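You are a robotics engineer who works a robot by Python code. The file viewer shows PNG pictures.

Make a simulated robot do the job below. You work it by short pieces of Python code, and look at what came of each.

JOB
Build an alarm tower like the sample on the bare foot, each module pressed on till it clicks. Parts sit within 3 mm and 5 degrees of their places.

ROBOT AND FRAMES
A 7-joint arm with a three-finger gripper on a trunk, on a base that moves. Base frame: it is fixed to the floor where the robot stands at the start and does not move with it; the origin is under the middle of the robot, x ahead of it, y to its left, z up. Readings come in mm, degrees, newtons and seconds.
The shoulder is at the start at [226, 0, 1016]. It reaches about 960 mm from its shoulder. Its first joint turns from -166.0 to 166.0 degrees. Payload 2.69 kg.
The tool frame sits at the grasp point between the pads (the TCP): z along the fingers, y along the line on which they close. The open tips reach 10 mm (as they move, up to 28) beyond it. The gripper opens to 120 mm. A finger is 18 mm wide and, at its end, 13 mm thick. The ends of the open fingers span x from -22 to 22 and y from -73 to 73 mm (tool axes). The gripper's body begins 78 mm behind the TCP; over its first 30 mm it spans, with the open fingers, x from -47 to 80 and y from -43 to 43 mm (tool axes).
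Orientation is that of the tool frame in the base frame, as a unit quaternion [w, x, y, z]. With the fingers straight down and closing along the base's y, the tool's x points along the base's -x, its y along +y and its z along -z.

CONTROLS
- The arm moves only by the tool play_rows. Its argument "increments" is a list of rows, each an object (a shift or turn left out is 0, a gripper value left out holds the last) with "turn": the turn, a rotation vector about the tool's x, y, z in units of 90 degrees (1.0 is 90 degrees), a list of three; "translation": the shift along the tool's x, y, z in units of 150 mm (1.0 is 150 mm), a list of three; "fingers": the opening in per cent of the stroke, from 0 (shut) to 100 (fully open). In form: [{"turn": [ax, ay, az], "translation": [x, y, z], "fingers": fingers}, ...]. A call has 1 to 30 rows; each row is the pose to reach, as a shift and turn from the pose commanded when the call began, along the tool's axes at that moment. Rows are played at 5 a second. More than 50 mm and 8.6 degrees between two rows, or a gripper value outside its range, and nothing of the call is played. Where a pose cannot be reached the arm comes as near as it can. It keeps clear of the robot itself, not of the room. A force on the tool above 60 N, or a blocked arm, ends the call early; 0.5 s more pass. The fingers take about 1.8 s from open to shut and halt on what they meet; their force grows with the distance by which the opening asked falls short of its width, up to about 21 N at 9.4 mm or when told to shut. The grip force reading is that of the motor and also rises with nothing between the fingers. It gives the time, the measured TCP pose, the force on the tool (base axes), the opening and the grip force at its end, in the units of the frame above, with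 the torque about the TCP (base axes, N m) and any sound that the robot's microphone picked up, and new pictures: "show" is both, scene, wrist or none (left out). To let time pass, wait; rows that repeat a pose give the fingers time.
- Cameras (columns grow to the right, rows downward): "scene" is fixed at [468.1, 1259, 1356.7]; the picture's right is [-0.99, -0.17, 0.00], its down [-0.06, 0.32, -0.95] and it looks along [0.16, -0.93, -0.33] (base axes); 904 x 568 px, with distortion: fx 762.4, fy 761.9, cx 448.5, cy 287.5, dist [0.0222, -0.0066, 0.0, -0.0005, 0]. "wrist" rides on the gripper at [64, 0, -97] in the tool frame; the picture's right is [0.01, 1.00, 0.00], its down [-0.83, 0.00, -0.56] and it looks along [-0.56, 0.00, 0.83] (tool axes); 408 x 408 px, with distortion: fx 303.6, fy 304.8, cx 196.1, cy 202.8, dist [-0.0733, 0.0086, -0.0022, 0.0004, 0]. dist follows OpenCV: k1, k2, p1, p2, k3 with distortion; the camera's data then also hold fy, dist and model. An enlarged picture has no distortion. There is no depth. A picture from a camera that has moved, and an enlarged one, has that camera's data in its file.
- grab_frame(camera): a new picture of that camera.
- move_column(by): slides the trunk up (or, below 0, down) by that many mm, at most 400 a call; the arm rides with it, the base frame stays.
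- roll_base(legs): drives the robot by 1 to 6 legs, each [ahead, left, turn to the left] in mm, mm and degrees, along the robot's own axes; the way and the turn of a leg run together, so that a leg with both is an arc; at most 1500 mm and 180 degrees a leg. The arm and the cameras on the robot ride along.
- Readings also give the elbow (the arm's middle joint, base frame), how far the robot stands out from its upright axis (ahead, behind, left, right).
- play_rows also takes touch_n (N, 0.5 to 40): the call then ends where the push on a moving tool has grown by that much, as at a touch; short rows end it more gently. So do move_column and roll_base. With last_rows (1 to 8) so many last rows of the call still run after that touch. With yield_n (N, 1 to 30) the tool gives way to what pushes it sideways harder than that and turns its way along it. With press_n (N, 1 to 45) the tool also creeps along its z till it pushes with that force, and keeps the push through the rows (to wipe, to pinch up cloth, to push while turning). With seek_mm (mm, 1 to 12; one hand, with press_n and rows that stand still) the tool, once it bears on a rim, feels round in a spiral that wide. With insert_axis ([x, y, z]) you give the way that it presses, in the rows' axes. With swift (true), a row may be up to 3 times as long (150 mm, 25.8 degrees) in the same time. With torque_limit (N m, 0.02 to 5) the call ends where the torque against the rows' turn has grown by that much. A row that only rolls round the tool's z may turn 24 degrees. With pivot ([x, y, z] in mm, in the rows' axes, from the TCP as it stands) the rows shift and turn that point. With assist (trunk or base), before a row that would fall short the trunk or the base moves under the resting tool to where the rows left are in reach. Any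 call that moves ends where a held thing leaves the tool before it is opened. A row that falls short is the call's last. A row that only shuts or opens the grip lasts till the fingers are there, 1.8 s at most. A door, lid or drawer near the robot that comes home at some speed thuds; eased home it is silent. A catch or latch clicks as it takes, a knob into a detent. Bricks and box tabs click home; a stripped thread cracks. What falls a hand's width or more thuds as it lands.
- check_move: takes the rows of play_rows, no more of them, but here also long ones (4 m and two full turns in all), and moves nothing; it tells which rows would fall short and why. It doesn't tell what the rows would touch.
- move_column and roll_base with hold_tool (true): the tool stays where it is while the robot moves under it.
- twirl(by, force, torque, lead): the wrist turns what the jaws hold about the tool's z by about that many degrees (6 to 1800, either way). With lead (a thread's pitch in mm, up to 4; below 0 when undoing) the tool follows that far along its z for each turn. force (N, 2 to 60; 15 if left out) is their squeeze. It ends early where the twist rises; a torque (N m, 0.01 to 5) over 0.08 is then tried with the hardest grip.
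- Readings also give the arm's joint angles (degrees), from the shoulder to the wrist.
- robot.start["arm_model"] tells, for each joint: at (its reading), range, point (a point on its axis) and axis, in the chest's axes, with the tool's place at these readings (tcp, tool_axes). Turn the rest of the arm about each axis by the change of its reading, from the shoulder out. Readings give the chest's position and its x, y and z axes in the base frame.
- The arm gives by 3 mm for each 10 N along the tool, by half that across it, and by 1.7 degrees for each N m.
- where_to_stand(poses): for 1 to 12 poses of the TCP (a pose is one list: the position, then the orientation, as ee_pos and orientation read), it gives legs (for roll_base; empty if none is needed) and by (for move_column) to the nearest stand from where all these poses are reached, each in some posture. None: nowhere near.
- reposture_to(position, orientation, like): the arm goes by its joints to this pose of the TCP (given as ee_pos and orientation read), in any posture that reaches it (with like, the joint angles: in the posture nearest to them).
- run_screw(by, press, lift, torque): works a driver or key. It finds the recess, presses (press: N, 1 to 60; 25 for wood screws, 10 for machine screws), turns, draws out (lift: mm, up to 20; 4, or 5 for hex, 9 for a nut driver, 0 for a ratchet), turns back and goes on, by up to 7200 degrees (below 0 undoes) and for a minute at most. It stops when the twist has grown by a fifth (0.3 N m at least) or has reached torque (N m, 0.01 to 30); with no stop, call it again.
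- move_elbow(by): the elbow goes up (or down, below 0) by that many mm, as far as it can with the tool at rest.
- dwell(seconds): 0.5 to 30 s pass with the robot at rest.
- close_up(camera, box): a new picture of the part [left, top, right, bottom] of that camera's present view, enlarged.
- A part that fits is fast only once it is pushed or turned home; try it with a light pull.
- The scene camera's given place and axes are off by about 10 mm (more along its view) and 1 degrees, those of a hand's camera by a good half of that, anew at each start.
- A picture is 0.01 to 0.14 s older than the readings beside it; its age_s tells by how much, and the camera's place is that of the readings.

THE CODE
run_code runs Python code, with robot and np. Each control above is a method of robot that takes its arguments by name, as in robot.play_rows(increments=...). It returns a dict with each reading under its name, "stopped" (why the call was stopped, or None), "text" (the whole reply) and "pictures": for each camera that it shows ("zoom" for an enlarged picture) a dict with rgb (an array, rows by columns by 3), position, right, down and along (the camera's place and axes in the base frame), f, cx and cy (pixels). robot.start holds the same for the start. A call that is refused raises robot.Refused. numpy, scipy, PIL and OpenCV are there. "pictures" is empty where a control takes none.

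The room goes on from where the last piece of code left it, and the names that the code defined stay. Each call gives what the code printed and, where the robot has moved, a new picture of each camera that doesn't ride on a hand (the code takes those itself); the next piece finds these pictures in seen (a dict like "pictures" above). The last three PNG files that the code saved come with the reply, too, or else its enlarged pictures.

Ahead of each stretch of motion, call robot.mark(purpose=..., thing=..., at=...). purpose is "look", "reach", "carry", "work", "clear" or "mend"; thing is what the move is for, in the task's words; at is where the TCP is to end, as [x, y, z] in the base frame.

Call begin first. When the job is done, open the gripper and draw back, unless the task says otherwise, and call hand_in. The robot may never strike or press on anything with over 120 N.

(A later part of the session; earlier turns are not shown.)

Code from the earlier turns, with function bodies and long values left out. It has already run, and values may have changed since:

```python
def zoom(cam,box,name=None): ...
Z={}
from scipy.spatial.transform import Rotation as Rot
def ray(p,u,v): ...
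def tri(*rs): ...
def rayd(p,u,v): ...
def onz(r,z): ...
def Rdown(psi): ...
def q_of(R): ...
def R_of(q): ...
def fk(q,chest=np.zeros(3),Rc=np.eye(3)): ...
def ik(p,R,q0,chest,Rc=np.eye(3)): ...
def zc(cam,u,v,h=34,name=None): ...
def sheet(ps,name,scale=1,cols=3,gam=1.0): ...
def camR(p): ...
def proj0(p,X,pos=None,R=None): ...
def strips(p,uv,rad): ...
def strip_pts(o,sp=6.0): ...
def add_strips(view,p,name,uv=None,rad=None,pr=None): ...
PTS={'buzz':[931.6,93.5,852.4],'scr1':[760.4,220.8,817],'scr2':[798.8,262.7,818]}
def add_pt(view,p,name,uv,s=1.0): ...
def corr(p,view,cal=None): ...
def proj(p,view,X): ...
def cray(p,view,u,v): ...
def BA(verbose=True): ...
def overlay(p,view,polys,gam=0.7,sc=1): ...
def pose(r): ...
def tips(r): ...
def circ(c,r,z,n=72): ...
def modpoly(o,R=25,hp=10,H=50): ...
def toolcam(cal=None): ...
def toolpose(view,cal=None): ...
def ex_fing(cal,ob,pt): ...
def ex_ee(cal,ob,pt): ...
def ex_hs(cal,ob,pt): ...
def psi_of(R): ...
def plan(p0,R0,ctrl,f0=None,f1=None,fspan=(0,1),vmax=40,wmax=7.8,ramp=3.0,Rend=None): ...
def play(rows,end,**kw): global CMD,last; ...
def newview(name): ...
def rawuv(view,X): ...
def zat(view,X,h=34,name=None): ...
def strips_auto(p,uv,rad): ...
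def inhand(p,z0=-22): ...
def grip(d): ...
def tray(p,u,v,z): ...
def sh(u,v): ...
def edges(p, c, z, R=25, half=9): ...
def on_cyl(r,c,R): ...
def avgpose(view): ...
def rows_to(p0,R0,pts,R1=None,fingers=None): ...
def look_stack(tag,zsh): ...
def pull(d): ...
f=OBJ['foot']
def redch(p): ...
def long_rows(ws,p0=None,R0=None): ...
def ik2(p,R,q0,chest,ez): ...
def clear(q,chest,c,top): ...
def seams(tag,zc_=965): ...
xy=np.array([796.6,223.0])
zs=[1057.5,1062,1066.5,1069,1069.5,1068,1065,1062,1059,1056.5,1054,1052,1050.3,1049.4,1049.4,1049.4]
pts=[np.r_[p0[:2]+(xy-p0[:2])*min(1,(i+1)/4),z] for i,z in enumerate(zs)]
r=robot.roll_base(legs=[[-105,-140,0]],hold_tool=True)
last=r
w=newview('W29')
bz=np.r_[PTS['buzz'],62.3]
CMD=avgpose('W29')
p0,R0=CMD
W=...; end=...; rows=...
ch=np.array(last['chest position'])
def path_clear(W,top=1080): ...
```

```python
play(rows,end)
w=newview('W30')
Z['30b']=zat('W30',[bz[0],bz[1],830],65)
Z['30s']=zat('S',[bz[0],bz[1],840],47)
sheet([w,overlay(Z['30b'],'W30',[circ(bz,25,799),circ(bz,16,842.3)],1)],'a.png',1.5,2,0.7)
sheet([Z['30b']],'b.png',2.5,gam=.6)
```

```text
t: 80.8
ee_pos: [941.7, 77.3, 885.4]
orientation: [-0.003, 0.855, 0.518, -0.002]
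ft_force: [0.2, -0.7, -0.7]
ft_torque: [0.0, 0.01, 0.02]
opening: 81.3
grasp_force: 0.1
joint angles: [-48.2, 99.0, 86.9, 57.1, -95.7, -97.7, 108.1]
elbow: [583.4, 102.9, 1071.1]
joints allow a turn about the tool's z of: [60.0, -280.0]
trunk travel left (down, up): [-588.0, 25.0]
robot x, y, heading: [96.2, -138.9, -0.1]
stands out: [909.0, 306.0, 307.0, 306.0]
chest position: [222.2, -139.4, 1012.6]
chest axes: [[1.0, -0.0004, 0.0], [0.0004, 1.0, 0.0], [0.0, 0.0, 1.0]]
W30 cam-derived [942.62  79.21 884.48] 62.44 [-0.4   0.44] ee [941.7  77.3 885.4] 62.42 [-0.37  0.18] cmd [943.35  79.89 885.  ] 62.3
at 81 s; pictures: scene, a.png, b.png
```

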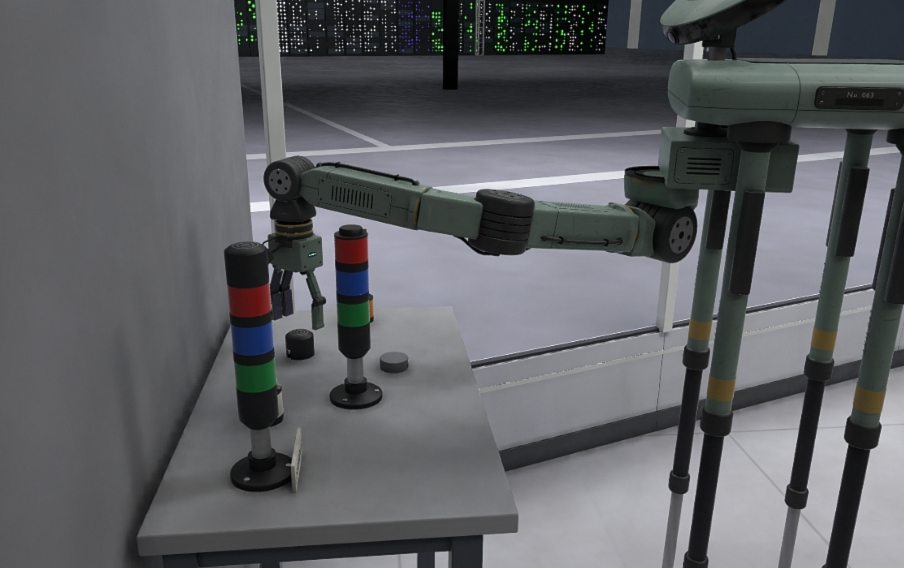

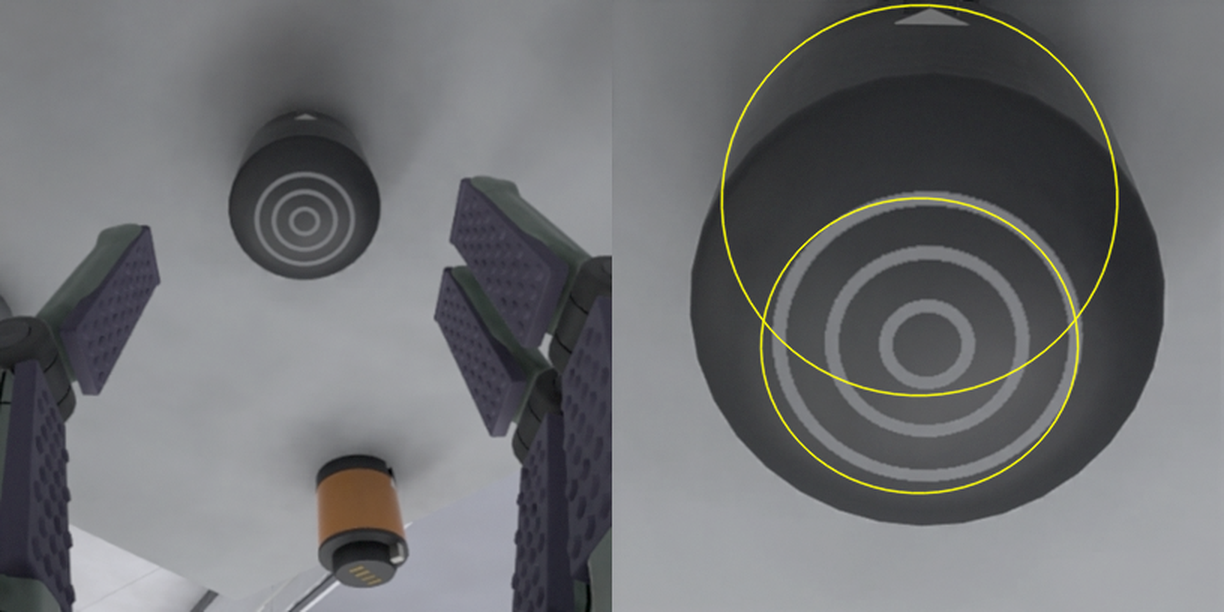

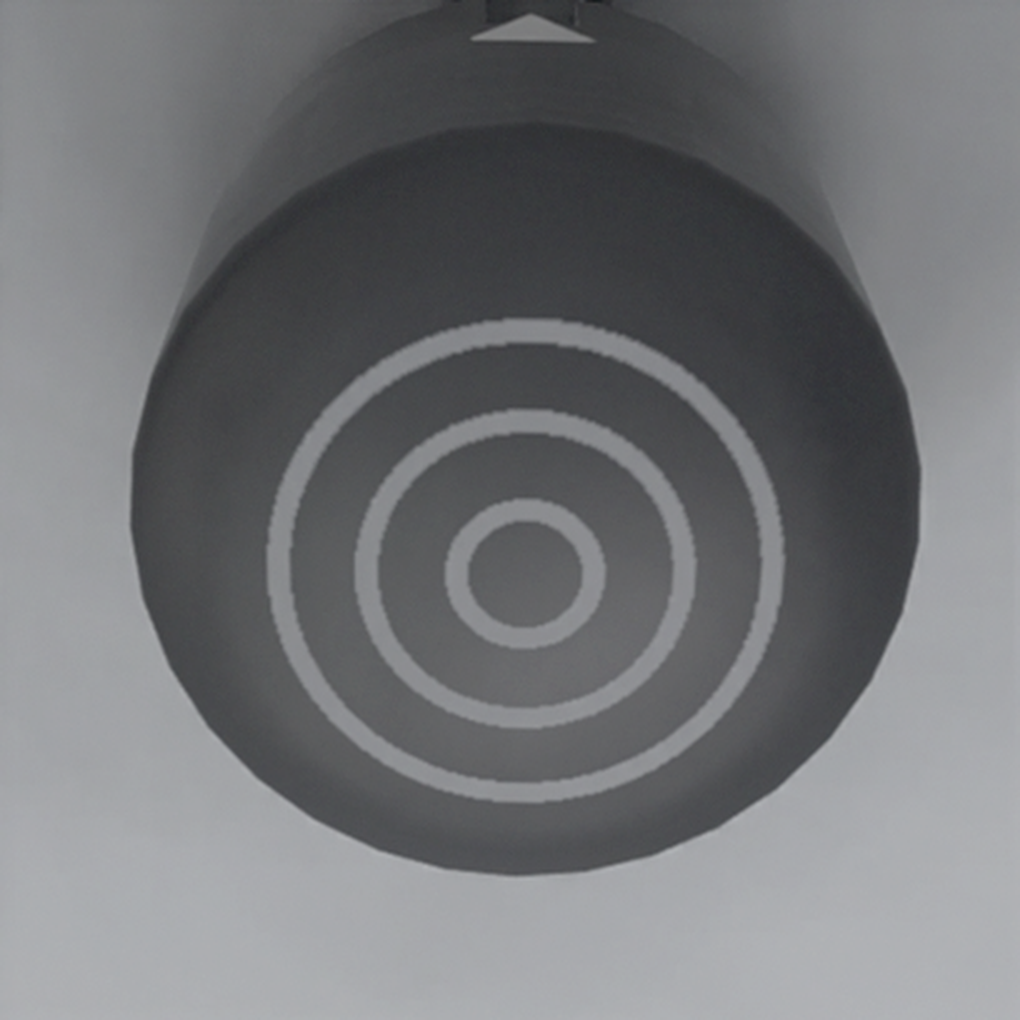

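```python
def s25(u,v): return ((u+.5)/2.5-.5,(v+.5)/2.5-.5)
c=tray(Z['30b'],*s25(525,574),42.8); a=tray(Z['30b'],*s25(533,41),85.7-16)
print(c,a,np.degrees(np.arctan2(a[1]-c[1],a[0]-c[0])))
CMD=avgpose('W30'); p0,R0=CMD
cw=p0+R0@c; aw=p0+R0@a; yaw=np.degrees(np.arctan2(*(aw-cw)[1::-1])); print(cw,yaw); assert abs(yaw-62)<2.5
rows,W,end=plan(*CMD,[[cw[0],cw[1],860,yaw],[cw[0],cw[1],834,yaw]],vmax=16,ramp=2.5)
path_clear(W[-2:])
play(rows,end)
w=newview('W31')
Z['31h']=zc('wrist',200,190,100)
sheet([Z['31h']],'b.png',2.5,gam=.6)
```

```text
[ 1.62  1.56 42.8 ] [26.71  2.29 69.7 ] 1.6615435511653414
[944.    79.2  842.13] 61.292888558672345
[944.  79. 837.  61.] 206.0 [-49.  94.  87.  59. -92. -95. 109.] 0.0 [ 49. 154.]
[944.  79. 834.  61.] 206.0 [-49.  94.  87.  59. -92. -95. 109.] 0.0 [ 49. 154.]
t: 82.3
ee_pos: [944.8, 79.6, 833.9]
orientation: [0.0, 0.861, 0.509, 0.002]
ft_force: [0.4, 0.3, 0.6]
ft_torque: [0.0, -0.01, -0.01]
opening: 81.3
grasp_force: 0.2
joint angles: [-49.3, 95.5, 89.4, 59.3, -94.3, -93.0, 108.5]
elbow: [582.5, 106.9, 1045.2]
joints allow a turn about the tool's z of: [60.0, -280.0]
trunk travel left (down, up): [-588.0, 25.0]
robot x, y, heading: [96.2, -138.9, -0.1]
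stands out: [911.0, 306.0, 314.0, 306.0]
chest position: [222.2, -139.4, 1012.2]
chest axes: [[1.0, -0.0004, 0.0001], [0.0004, 1.0, -0.0001], [-0.0001, 0.0001, 1.0]]
W31 cam-derived [944.12  81.64 833.79] 61.31 [0.2  0.11] ee [944.8  79.6 833.9] 61.18 [0.2  0.12] cmd [944.   79.2 834. ] 61.29
at 82 s; pictures: scene, b.png
```

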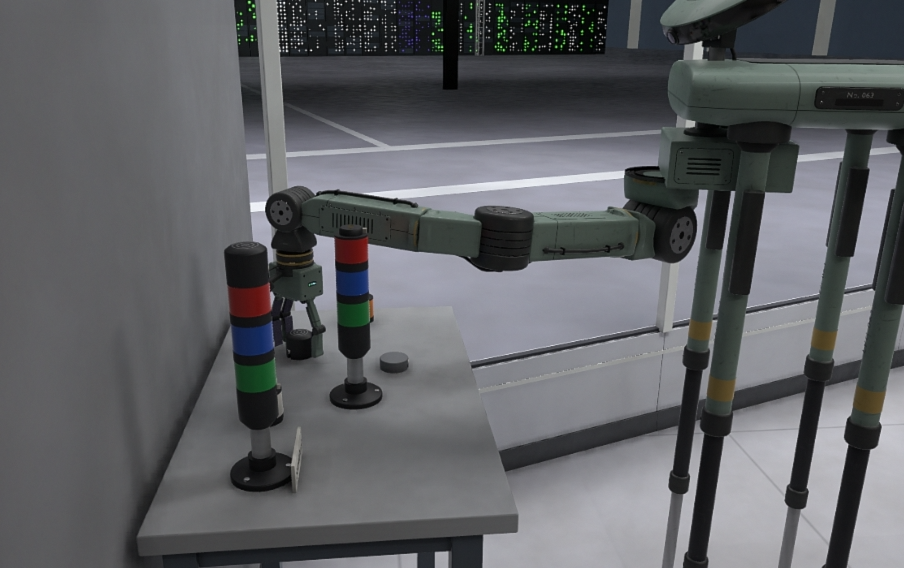

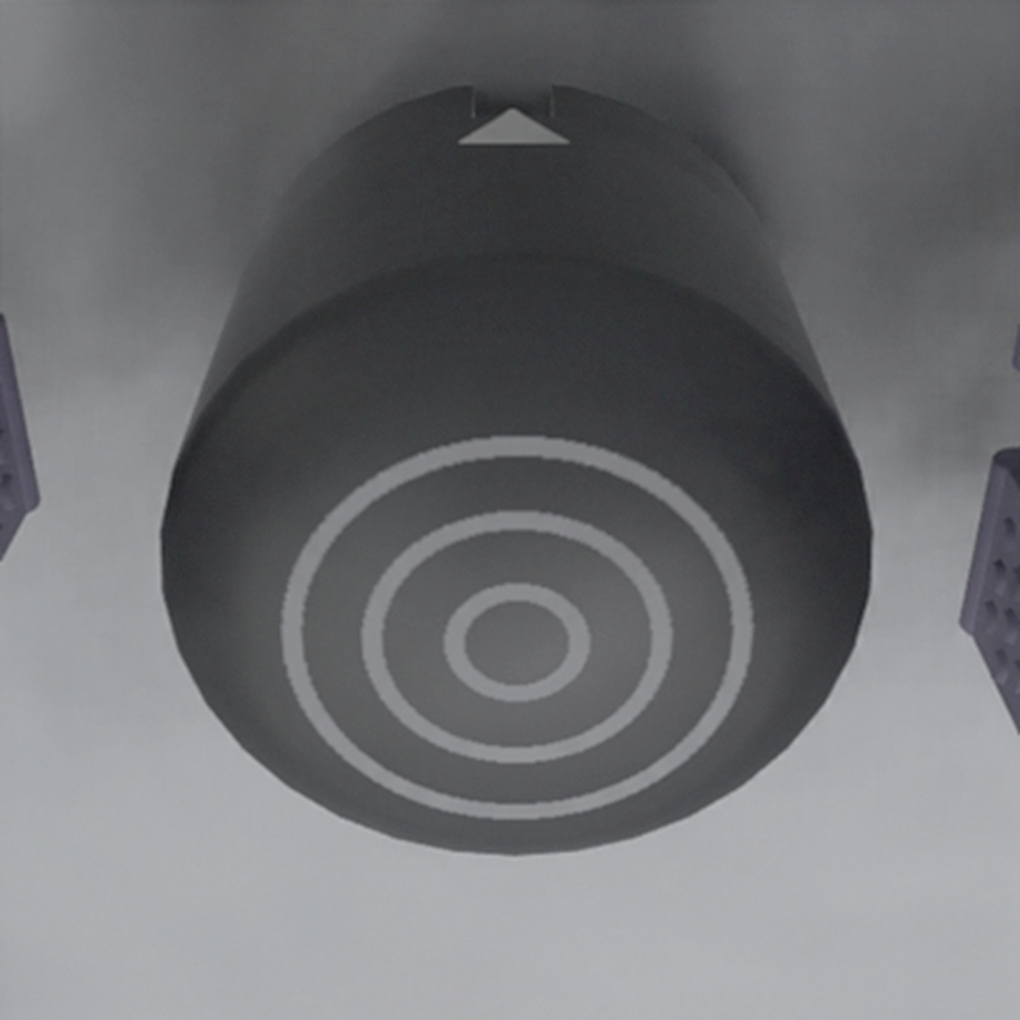

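```python
c=tray(Z['31h'],*s25(517,643),-8.4); a=tray(Z['31h'],*s25(514,143),34.7-16); n=(tray(Z['31h'],*s25(473,86),34.7)+tray(Z['31h'],*s25(553,85),34.7))/2
print(c,a,n,np.degrees(np.arctan2(a[1]-c[1],a[0]-c[0])))
dx=((n[0]-24.8)+c[0])/2+0.2; dy=c[1]-0.2; print(dx,dy); assert max(abs(dx),abs(dy))<2.5
CMD=avgpose('W31')
grip([dx,dy,0])
w=newview('W32')
Z['32h']=zc('wrist',200,190,100)
sheet([Z['32h']],'b.png',2.5,gam=.6)
```

```text
[-0.74  0.3  -8.4 ] [24.14  0.25 18.7 ] [23.66  0.32 34.7 ] -0.10046938618870496
-0.7374733370833948 0.0972470581060218
t: 84.0
ee_pos: [945.0, 79.3, 834.1]
orientation: [0.003, 0.861, 0.509, 0.001]
ft_force: [-0.5, -0.2, 0.2]
ft_torque: [0.0, 0.01, 0.0]
opening: 49.1
grasp_force: 20.7
joint angles: [-49.3, 95.4, 89.2, 59.3, -94.3, -93.0, 108.6]
elbow: [582.5, 106.9, 1045.2]
joints allow a turn about the tool's z of: [60.0, -280.0]
trunk travel left (down, up): [-588.0, 25.0]
robot x, y, heading: [96.2, -138.9, -0.1]
stands out: [899.0, 306.0, 314.0, 306.0]
chest position: [222.2, -139.4, 1012.2]
chest axes: [[1.0, -0.0004, 0.0], [0.0004, 1.0, 0.0], [0.0, 0.0, 1.0]]
W32 cam-derived [943.79  79.81 834.45] 61.33 [ 0.35 -0.14] ee [945.   79.3 834.1] 61.18 [ 0.27 -0.24] cmd [944.19  79.93 833.84] 61.25
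at 84 s; pictures: scene, b.png
```

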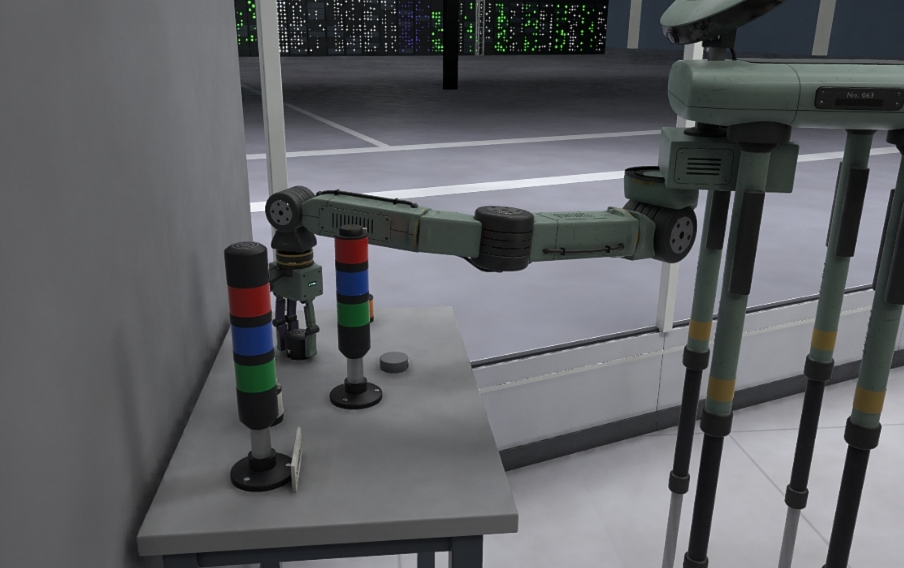

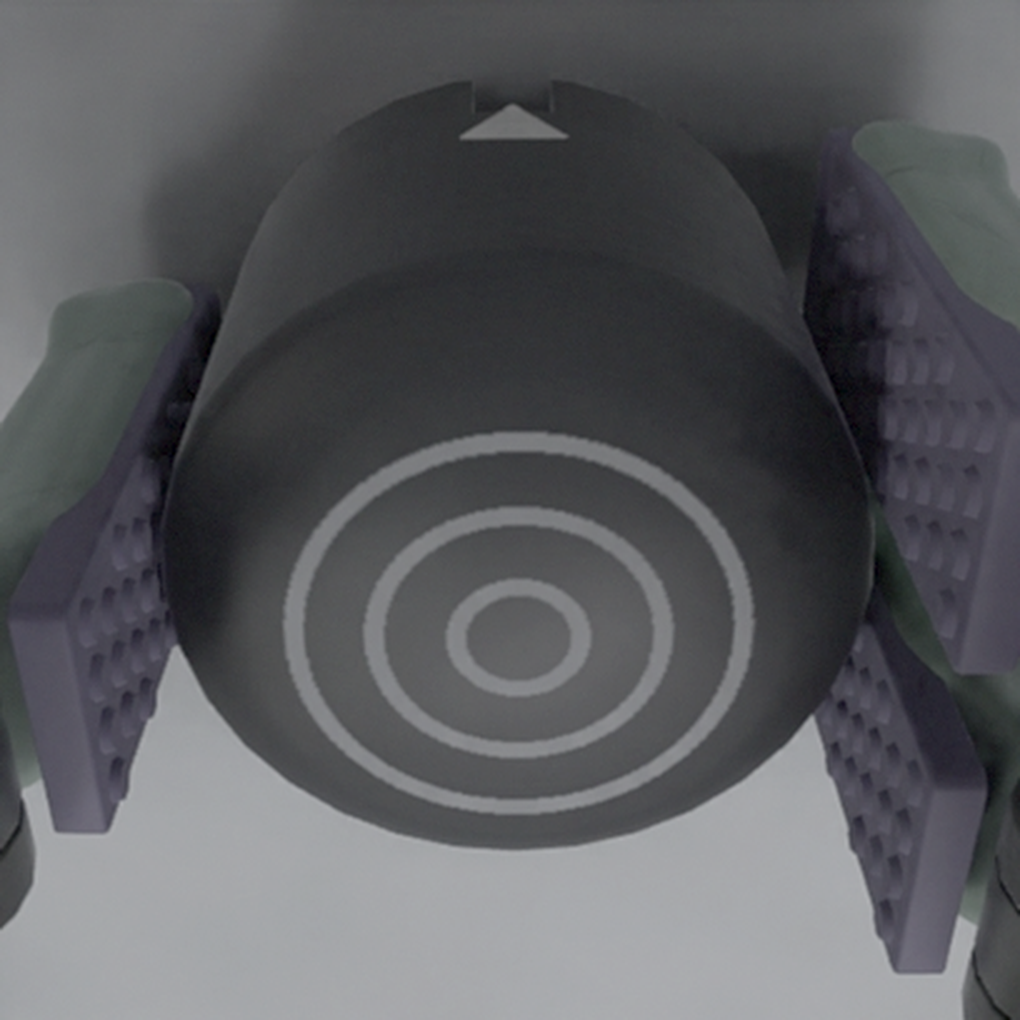

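```python
CMD=avgpose('W32'); p0=CMD[0]; ps=196.1; zh=1122
rows,W,end=plan(*CMD,[[p0[0],p0[1],970,62],[p0[0]-10,p0[1]+2,1118,88],[f[0]+38,f[1]-40,zh+18,176],[f[0],f[1],zh+13,ps],[f[0],f[1],zh,ps]],vmax=34)
path_clear(W); ck=robot.check_move(increments=rows)['text'];print(ck); assert 'every row' in ck
dd=np.hypot(W[:,0]-f[0],W[:,1]-f[1]); assert W[dd<85,2].min()>1121
robot.mark(purpose='carry',thing='buzzer module',at=[796.5,223,1104])
play(rows,end)
look_stack('33',1070)
for z in (1025,1045,1060,1067.5,1090,1094,1100,1110): print(z,edges(Z['33s'],f,z)[0])
```

```text
[944.  80. 840.  61.] 206.0 [-49.  95.  87.  58. -92. -95. 109.] 0.0 [ 49. 154.]
[944.  80. 856.  61.] 206.0 [-48.  96.  86.  58. -93. -96. 109.] 0.0 [ 50. 155.]
[944.  80. 884.  62.] 206.0 [-48.  98.  85.  56. -93. -99. 109.] 0.0 [ 53. 155.]
[944.  80. 917.  64.] 205.0 [ -47.  100.   83.   54.  -94. -101.  108.] 0.0 [ 62. 157.]
[942.  80. 950.  66.] 204.0 [ -45.  103.   82.   51.  -95. -104.  107.] 0.0 [ 76. 160.]
[940.  82. 983.  69.] 202.0 [ -44.  105.   81.   47.  -95. -107.  106.] 0.0 [ 93. 165.]
[ 937.   84. 1015.   74.] 198.0 [ -42.  107.   80.   42.  -95. -110.  103.] 0.0 [111. 172.]
[ 933.   87. 1043.   81.] 193.0 [ -40.  110.   79.   38.  -94. -112.  100.] 0.0 [128. 180.]
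[ 928.   91. 1065.   88.] 186.0 [ -39.  111.   78.   33.  -92. -115.   95.] 0.0 [142. 189.]
[ 921.   97. 1082.   95.] 177.0 [ -38.  114.   81.   30.  -95. -115.   90.] 0.2 [156. 198.]
[ 914.  103. 1096.  102.] 168.0 [ -38.  116.   85.   28.  -99. -115.   84.] 0.4 [168. 207.]
[ 907.  111. 1106.  110.] 158.0 [ -39.  118.   89.   27. -103. -115.   78.] 0.5 [177. 213.]
[ 899.  118. 1114.  118.] 147.0 [ -39.  119.   92.   27. -106. -115.   72.] 0.5 [183. 218.]
[ 891.  126. 1120.  125.] 135.0 [ -41.  121.   94.   28. -108. -115.   65.] 0.6 [187. 221.]
[ 882.  135. 1125.  133.] 123.0 [ -43.  121.   94.   29. -110. -115.   58.] 0.7 [191. 224.]
[ 874.  143. 1128.  140.] 111.0 [ -45.  122.   94.   31. -111. -115.   50.] 0.7 [193. 227.]
[ 865.  152. 1131.  148.] 98.0 [ -47.  122.   93.   32. -111. -115.   43.] 0.8 [196. 230.]
[ 856.  162. 1133.  156.] 85.0 [ -49.  123.   92.   34. -111. -115.   36.] 0.9 [198. 234.]
[ 846.  172. 1135.  163.] 71.0 [ -52.  123.   91.   36. -112. -115.   28.] 0.9 [199. 238.]
[ 836.  182. 1136.  171.] 57.0 [ -54.  123.   90.   38. -112. -115.   21.] 1.0 [201. 242.]
[ 825.  193. 1136.  178.] 42.0 [ -56.  123.   89.   39. -112. -115.   14.] 1.0 [204. 247.]
[ 814.  205. 1135.  186.] 25.0 [ -59.  122.   88.   41. -111. -115.    7.] 1.0 [205. 252.]
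[ 804.  215. 1132.  192.] 11.0 [ -61.  122.   86.   43. -111. -115.    1.] 1.0 [205. 256.]
[ 798.  222. 1127.  195.] 2.0 [ -63.  121.   84.   45. -109. -115.   -3.] 0.9 [202. 258.]
[ 797.  223. 1122.  196.] 0.0 [ -64.  120.   83.   46. -108. -115.   -4.] 0.8 [198. 258.]
every row is in reach
t: 89.4
ee_pos: [795.6, 223.6, 1121.2]
orientation: [0.0, -0.137, 0.991, 0.0]
ft_force: [-0.1, 0.0, -0.7]
ft_torque: [0.02, 0.0, -0.04]
opening: 49.1
grasp_force: 20.3
joint angles: [-64.5, 123.1, 90.1, 46.1, -115.3, -112.2, -2.5]
elbow: [485.1, 114.6, 1209.2]
joints allow a turn about the tool's z of: [170.0, -170.0]
trunk travel left (down, up): [-588.0, 25.0]
robot x, y, heading: [96.2, -138.9, -0.1]
stands out: [749.0, 306.0, 411.0, 306.0]
chest position: [222.3, -139.4, 1012.4]
chest axes: [[1.0, -0.0004, -0.0001], [0.0004, 1.0, 0.0], [0.0001, 0.0, 1.0]]
W33 cam-derived [ 795.8   224.24 1122.11] 195.88 [-0.04 -0.16] ee [ 795.6  223.6 1121.2] 195.74 [0. 0.] cmd [ 796.51  223.13 1122.  ] 196.1
1025 [0.45 0.1 ]
1045 [0.8  0.15]
1060 [1.05 0.1 ]
1067.5 [0.7 0.6]
1090 [-0.55 -0.95]
1094 [-0.6 -0.9]
1100 [-0.55 -0.7 ]
1110 [-0.55 -0.65]
at 89 s; pictures: scene, b.png, a.png
```

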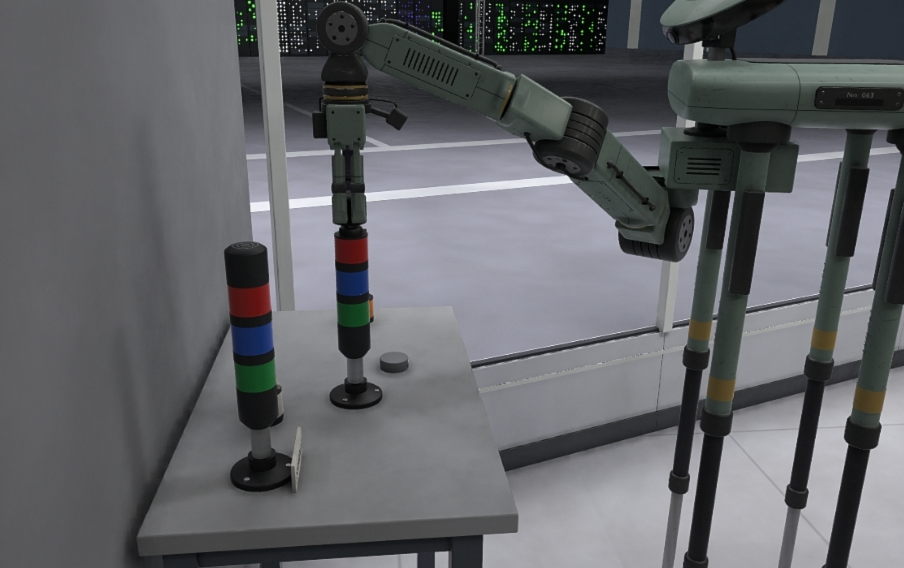

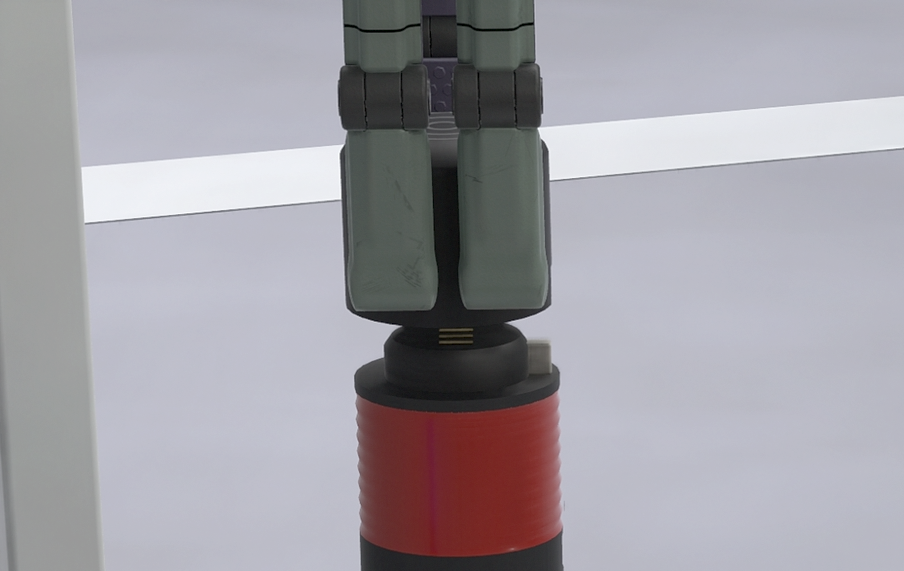

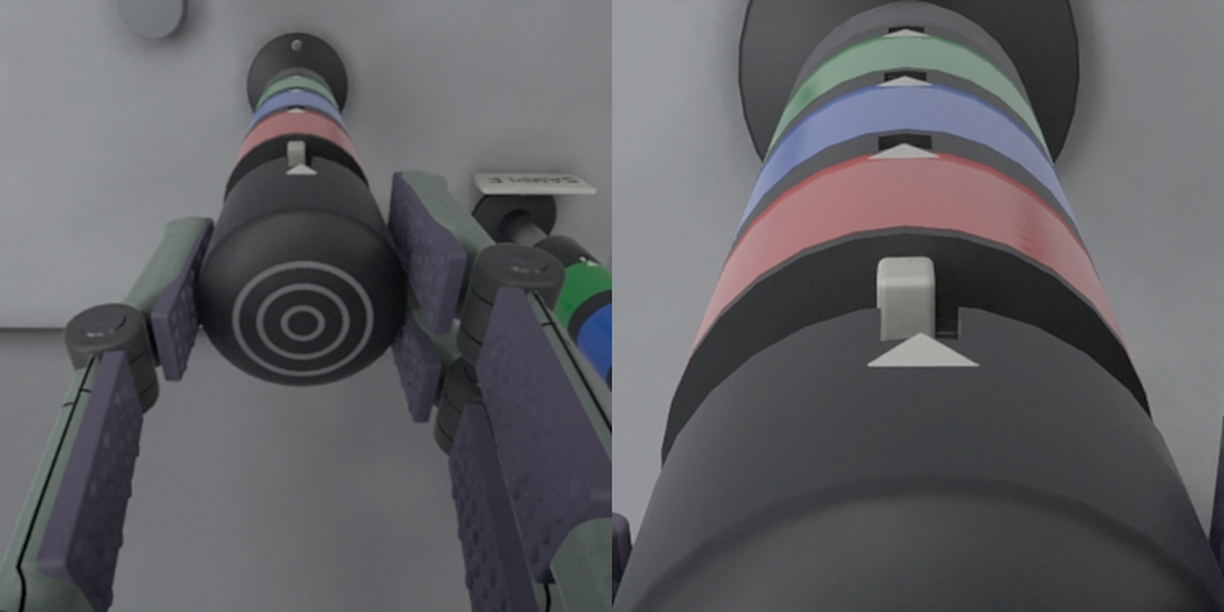

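```python
k=tray(Z['33k'],*sh(906,259),52.4)
n=(tray(Z['33k'],*sh(881,308),35)+tray(Z['33k'],*sh(959,307),35))/2
dx,dy=1.4,k[1]-n[1]+0.2; print(dx,dy); assert abs(dy)<2
CMD=avgpose('W33'); p0,R0=CMD
R1=Rot.from_rotvec([0,0,np.radians(0.45)]).as_matrix()@R0
pa=p0+R0@np.array([dx,dy,0]); print(pa)
rows,end=rows_to(p0,R0,[pa-[0,0,d] for d in(1.5,4,6.2,7)],R1)
r=play(rows,end,touch_n=5)
look_stack('34',1070)
for z in (1060,1067.5,1083,1086,1094,1100): print(z,edges(Z['34s'],f,z)[0])
```

```text
1.4 -0.9403378323288034
[ 794.61  222.64 1121.66]
t: 90.7
ee_pos: [795.8, 222.7, 1113.8]
orientation: [0.0, -0.143, 0.99, -0.001]
ft_force: [0.6, 0.6, -1.1]
ft_torque: [0.02, -0.03, 0.0]
opening: 49.1
grasp_force: 20.9
joint angles: [-65.8, 122.6, 89.5, 48.6, -115.5, -111.1, -4.2]
elbow: [479.8, 122.8, 1207.5]
joints allow a turn about the tool's z of: [170.0, -160.0]
trunk travel left (down, up): [-588.0, 25.0]
robot x, y, heading: [96.2, -138.9, -0.1]
stands out: [748.0, 306.0, 410.0, 306.0]
chest position: [222.3, -139.5, 1012.4]
chest axes: [[1.0, -0.0004, -0.0001], [0.0004, 1.0, 0.0], [0.0001, 0.0, 1.0]]
W34 cam-derived [ 796.42  222.8  1114.15] 196.42 [ 0.08 -0.12] ee [ 795.8  222.7 1113.8] 196.44 [ 0.02 -0.11] cmd [ 794.61  222.64 1114.66] 196.26
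1060 [1.05 0.1 ]
1067.5 [0.7 0.6]
1083 [ 0.3 -0.1]
1086 [ 0.25 -0.05]
1094 [0.3  0.15]
1100 [0.25 0.15]
at 91 s; pictures: scene, b.png, a.png
```

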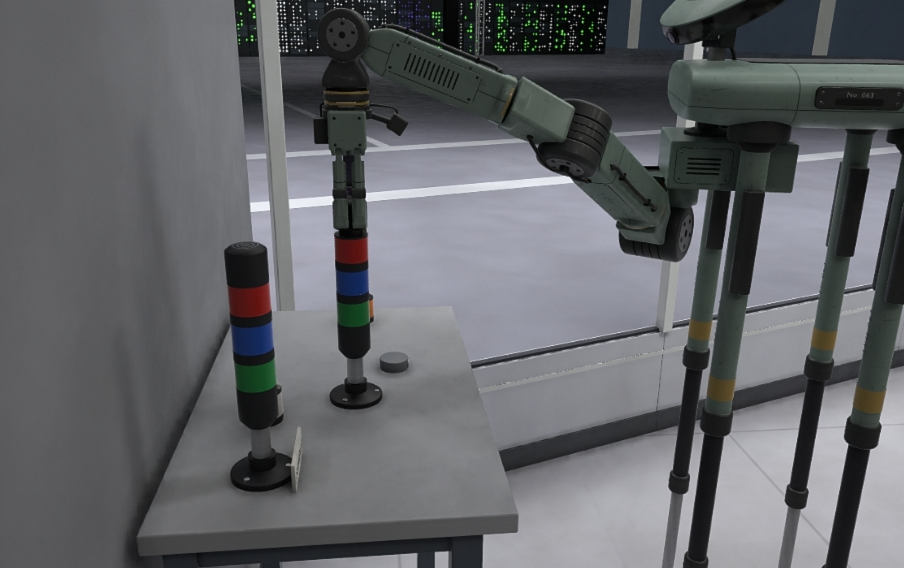

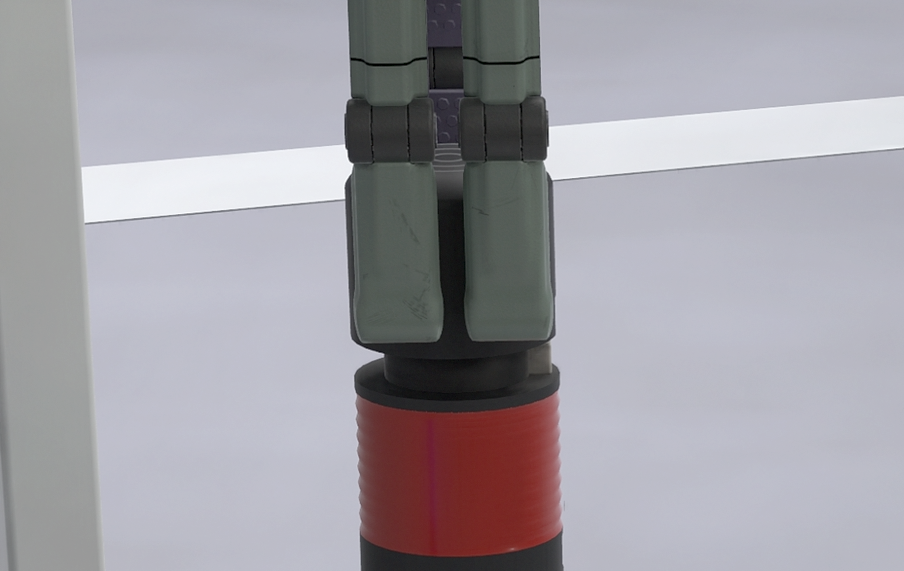

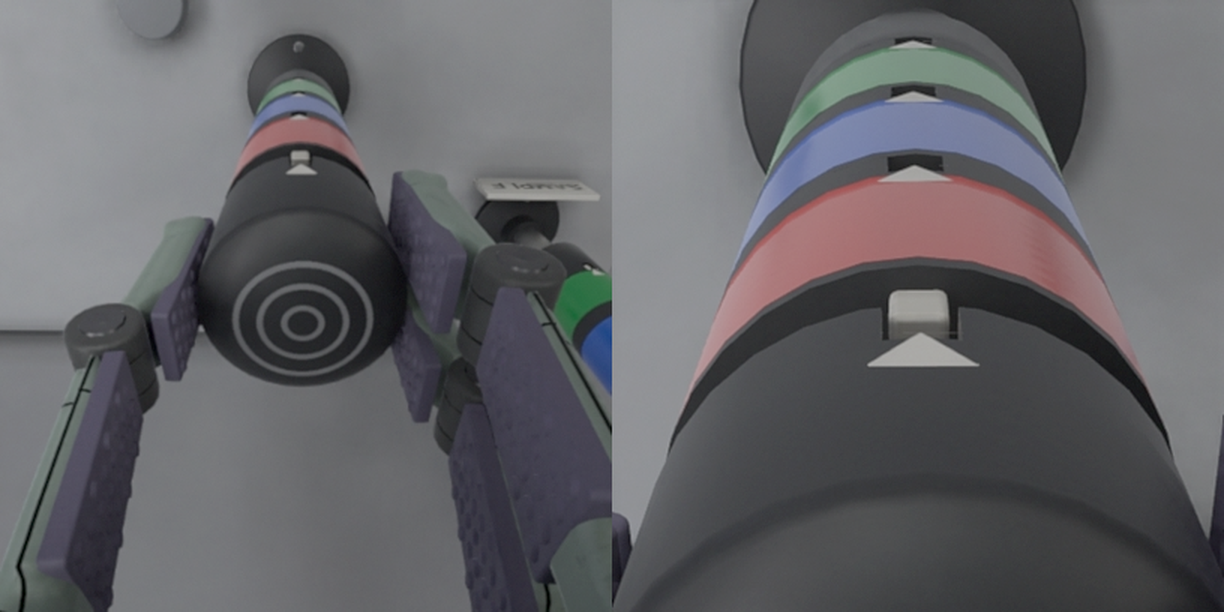

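```python
p0,R0=CMD
pa=p0+R0@np.array([0.3,-0.05,0])
rows,end=rows_to(p0,R0,[pa-[0,0,d] for d in(1.5,4,6.5,9,11,12.7,14,14.8,14.8,14.8)])
robot.mark(purpose='work',thing='buzzer module',at=[796,222.7,1104])
r=play(rows,end,touch_n=25)
look_stack('35',1070)
Z['35t']=zat('S',[f[0],f[1],1010],85)
sheet([overlay(Z['35t'],'S',[],.55,1.5)[:,400:950]],'c.png')
for z in (1060,1067.5,1073,1076,1084,1095): print(z,edges(Z['35s'],f,z)[0])
```

```text
t: 92.8
ee_pos: [795.7, 222.4, 1102.9]
orientation: [0.002, -0.143, 0.99, 0.002]
ft_force: [0.5, 1.1, 9.7]
mean force: [0.92, 1.35, 10.25]
ft_torque: [0.06, -0.03, -0.04]
opening: 49.1
grasp_force: 20.3
joint angles: [-67.4, 121.8, 88.7, 51.9, -115.3, -109.6, -5.7]
elbow: [473.1, 127.9, 1201.1]
joints allow a turn about the tool's z of: [180.0, -160.0]
trunk travel left (down, up): [-588.0, 25.0]
robot x, y, heading: [96.2, -138.9, -0.1]
stands out: [747.0, 306.0, 409.0, 306.0]
chest position: [221.8, -139.7, 1012.6]
chest axes: [[1.0, -0.0004, 0.0007], [0.0004, 1.0, 0.0003], [-0.0007, -0.0003, 1.0]]
heard: snap, pop
W35 cam-derived [ 796.1   222.51 1104.91] 196.47 [0.37 0.04] ee [ 795.7  222.4 1102.9] 196.44 [0.19 0.26] cmd [ 794.33  222.5  1099.86] 196.26
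1060 [1.55 0.6 ]
1067.5 [1.2  1.05]
1073 [1.25 0.95]
1076 [1.3 1. ]
1084 [1.35 1.2 ]
1095 [1.5 1.3]
at 93 s; pictures: scene, b.png, a.png, c.png
```

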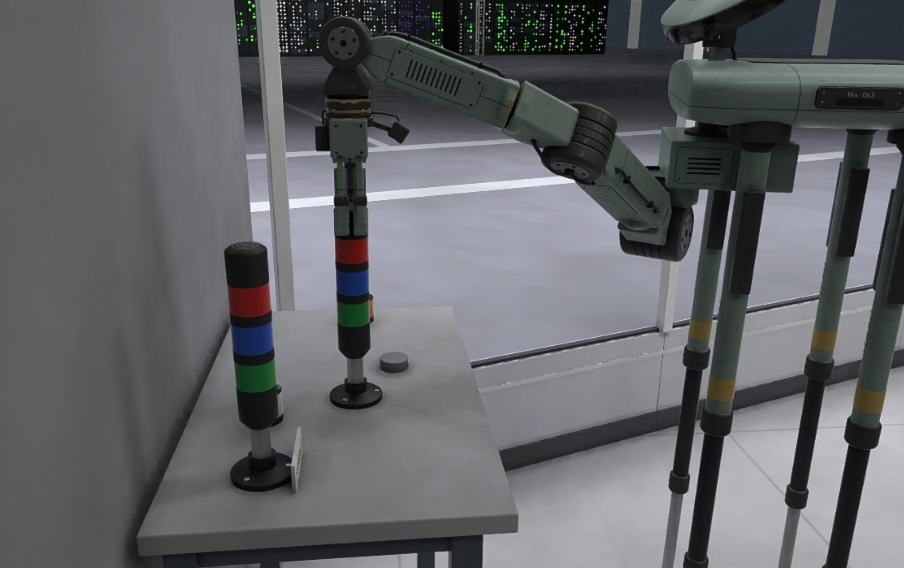

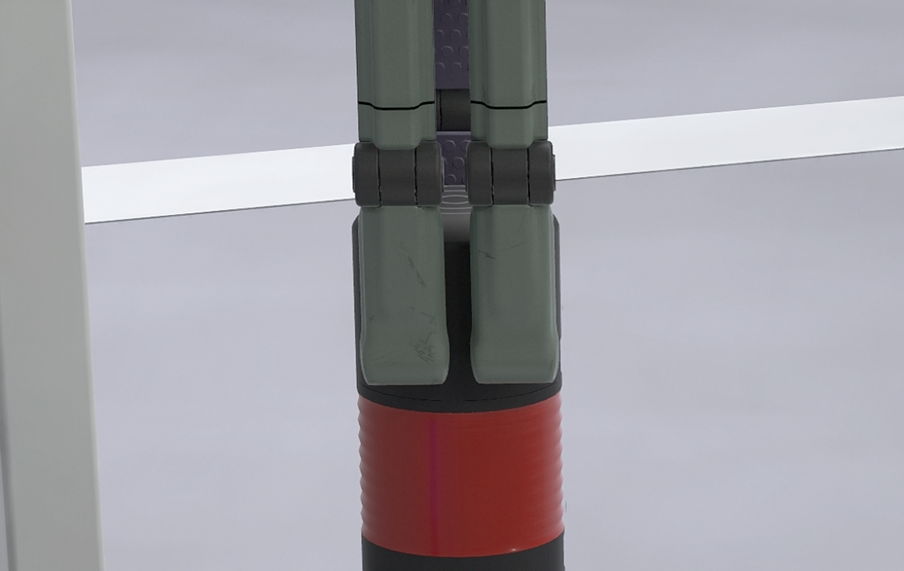

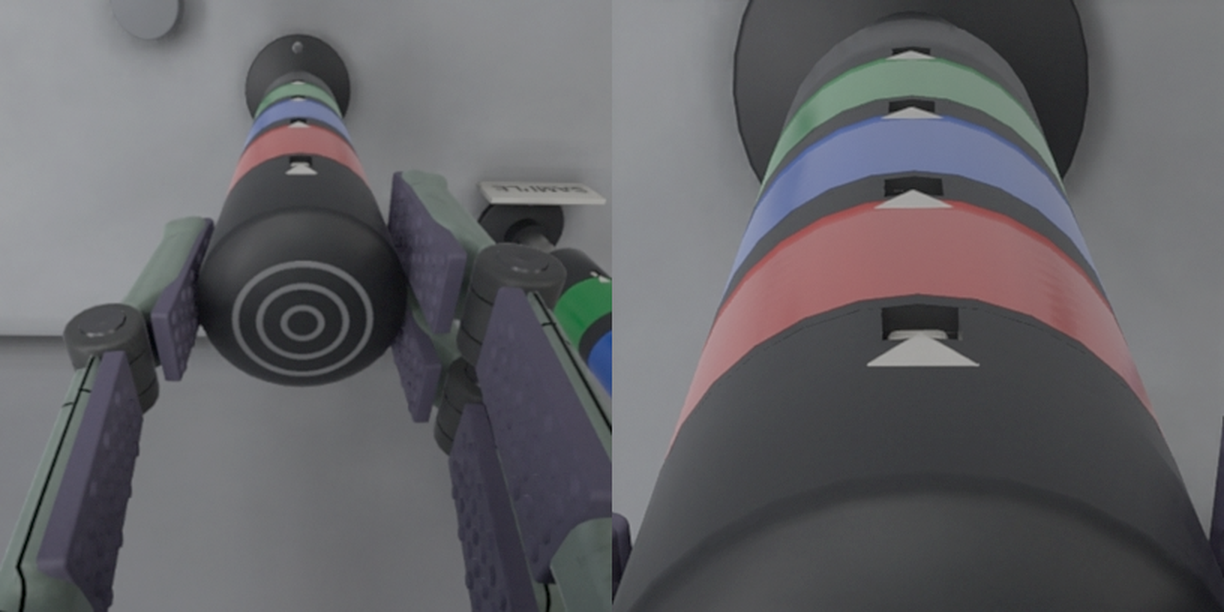

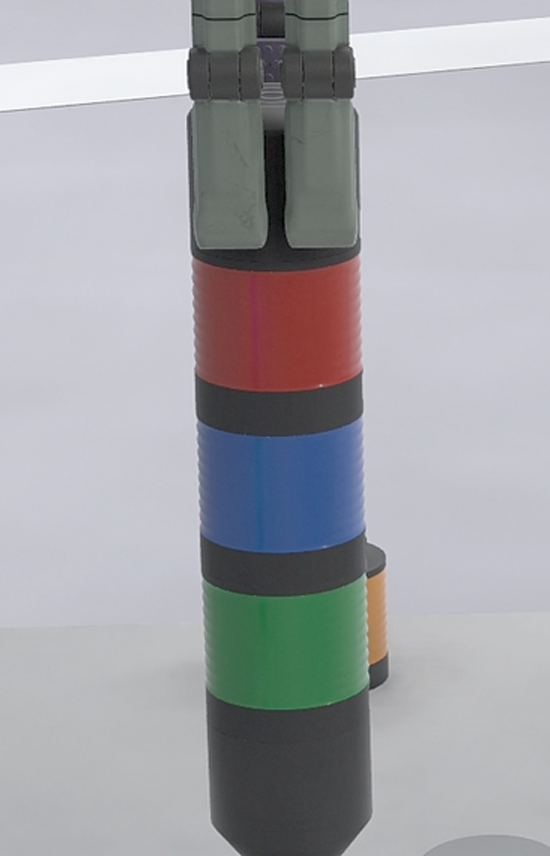

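```python
p0,R0=CMD
dl=R0@np.array([-0.35,0.25,0])
rows,end=rows_to(p0,R0,[p0+dl*min(1,(i+1)/2)+[0,0,d] for i,d in enumerate((2,5,9,14,18,19.5))])
robot.mark(purpose='mend',thing='green module',at=[796,222.7,1119])
play(rows,end)
def prof(tag,dz):
    w=newview('W'+tag)
    Z[tag+'f']=zat('S',[f[0],f[1],960],47);Z[tag+'s']=zat('S',[f[0],f[1],1080],47);Z[tag+'t']=zat('S',[f[0],f[1],1010],85)
    Z[tag+'k2']=zc('wrist',198,58,34)
    sheet([overlay(Z[tag+'t'],'S',[],.55,1.5)[:,400:950],overlay(Z[tag+'f'],'S',[],.55,1.5)[:,400:950]],'a.png')
    sheet([Z[tag+'k2']],'b.png',2.5,gam=.7)
    print('foot',edges(Z[tag+'f'],f,910)[0].mean().round(2),[(z,edges(Z[tag+('f' if z<1000 else 's')],f,z+dz)[0].mean().round(2).item()) for z in (924,927,975,1025,1067.5,1076,1084,1095)])
prof('36',14.5)
```

```text
t: 94.5
ee_pos: [796.4, 223.4, 1119.4]
orientation: [-0.001, -0.142, 0.99, 0.0]
ft_force: [-0.6, -0.3, -1.7]
ft_torque: [-0.05, -0.01, -0.01]
opening: 49.1
grasp_force: 20.4
joint angles: [-65.3, 122.5, 88.6, 47.5, -114.5, -112.2, -4.0]
elbow: [480.4, 121.7, 1204.9]
joints allow a turn about the tool's z of: [170.0, -160.0]
trunk travel left (down, up): [-588.0, 25.0]
robot x, y, heading: [96.2, -138.9, -0.1]
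stands out: [748.0, 306.0, 410.0, 306.0]
chest position: [222.4, -139.3, 1012.4]
chest axes: [[1.0, -0.0004, -0.0002], [0.0004, 1.0, -0.0001], [0.0002, 0.0001, 1.0]]
W36 cam-derived [ 795.73  221.9  1120.35] 196.43 [ 0.02 -0.24] ee [ 796.4  223.4 1119.4] 196.33 [-0.11 -0.02] cmd [ 794.6   222.84 1119.36] 196.26
foot 0.13 [(924, 0.18), (927, 0.2), (975, 0.25), (1025, 0.43), (1067.5, 0.7), (1076, 0.63), (1084, 0.8), (1095, 0.85)]
at 94 s; pictures: scene, a.png, b.png
```

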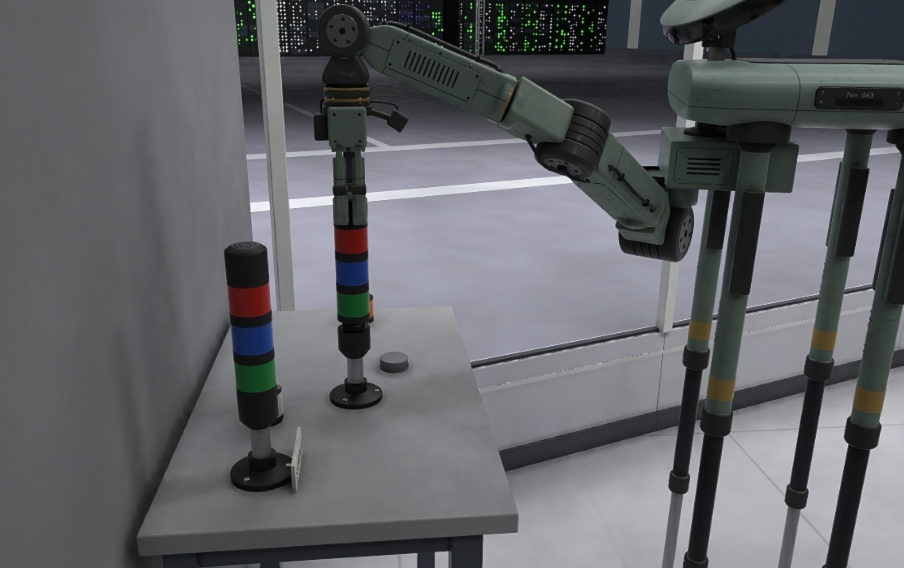

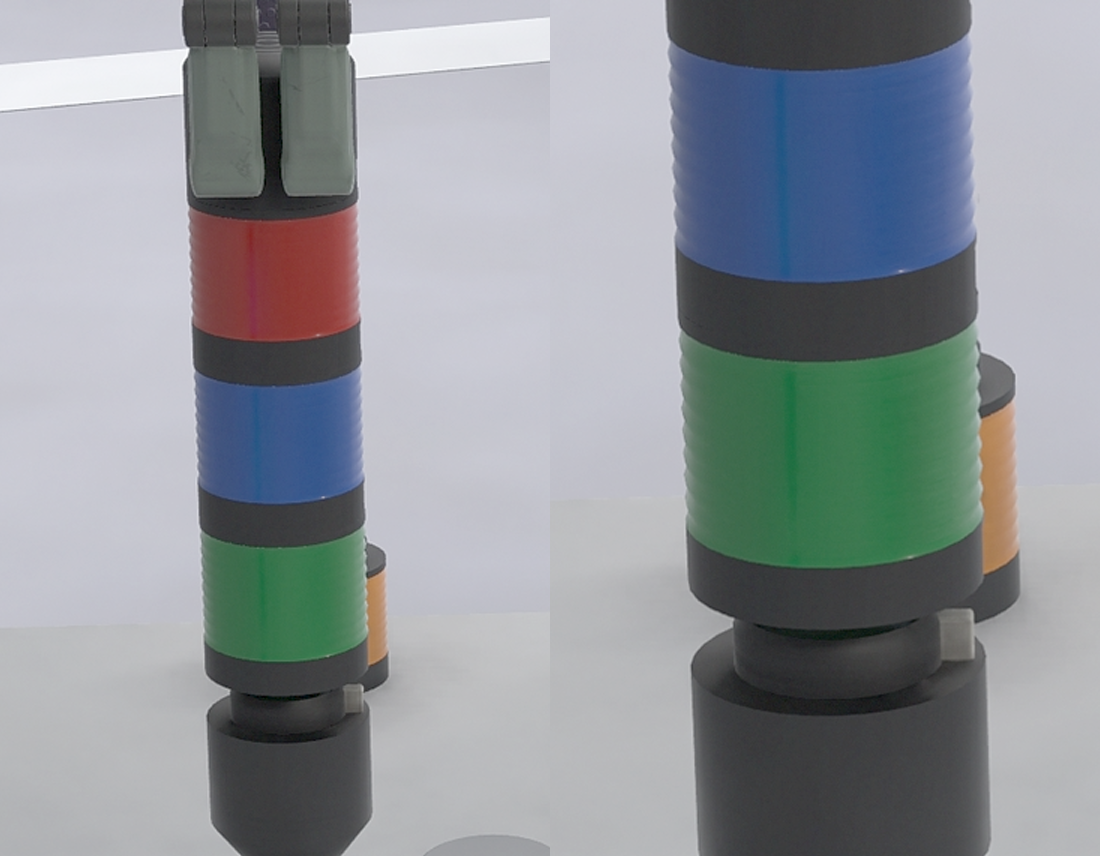

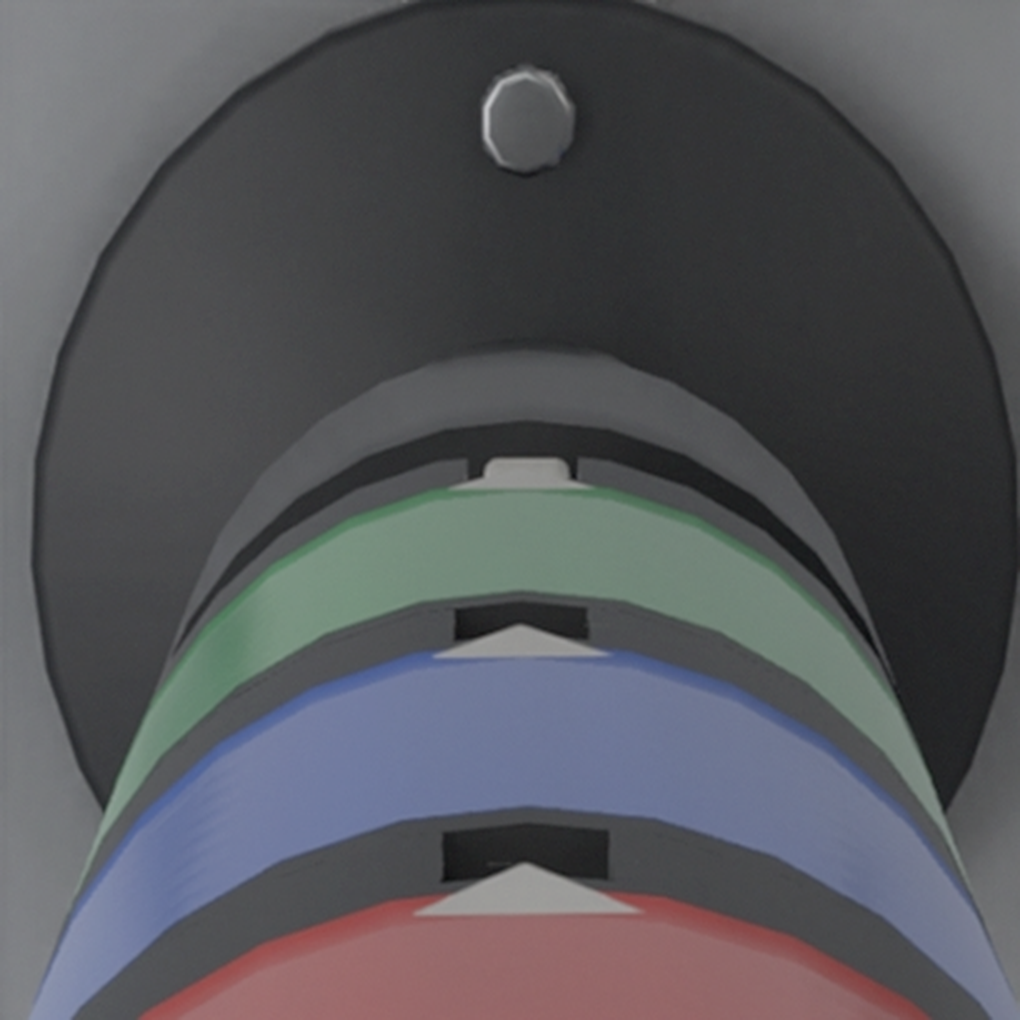

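```python
p0,R0=CMD
dl=R0@np.array([-0.15,0.15,0])
zs=(1118,1115.5,1112.5,1109.5,1107,1105,1103.6,1102.8,1102.8,1102.8,1102.8)
rows,end=rows_to(p0,R0,[np.r_[(p0+dl)[:2],z] for z in zs])
robot.mark(purpose='mend',thing='green module',at=[796,222.7,1104])
r=play(rows,end,touch_n=12)
if 'mean force' in r: print('tool F',R0.T@r['mean force'])
prof('37',0)
```

```text
t: 96.8
ee_pos: [797.3, 222.6, 1105.9]
orientation: [0.0, -0.142, 0.99, 0.0]
ft_force: [0.7, -0.8, 2.8]
mean force: [0.58, -0.2, 2.36]
ft_torque: [0.02, -0.02, -0.03]
opening: 49.1
grasp_force: 20.9
joint angles: [-67.1, 122.1, 89.6, 51.2, -115.9, -109.6, -5.1]
elbow: [475.4, 129.9, 1204.0]
joints allow a turn about the tool's z of: [180.0, -160.0]
trunk travel left (down, up): [-588.0, 25.0]
robot x, y, heading: [96.2, -138.9, -0.1]
stands out: [748.0, 306.0, 410.0, 306.0]
chest position: [222.1, -139.5, 1012.7]
chest axes: [[1.0, -0.0004, 0.0002], [0.0004, 1.0, 0.0001], [-0.0002, -0.0001, 1.0]]
heard: snap
tool F [-0.5  -0.36 -2.36]
W37 cam-derived [ 796.27  223.58 1104.04] 196.35 [ 0.15 -0.08] ee [ 797.3  222.6 1105.9] 196.33 [0. 0.] cmd [ 794.7   223.03 1102.8 ] 196.26
foot 0.13 [(924, 0.03), (927, 0.13), (975, 0.28), (1025, 0.23), (1067.5, 0.5), (1076, 0.45), (1084, 0.6), (1095, 0.65)]
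at 97 s; pictures: scene, a.png, b.png
```

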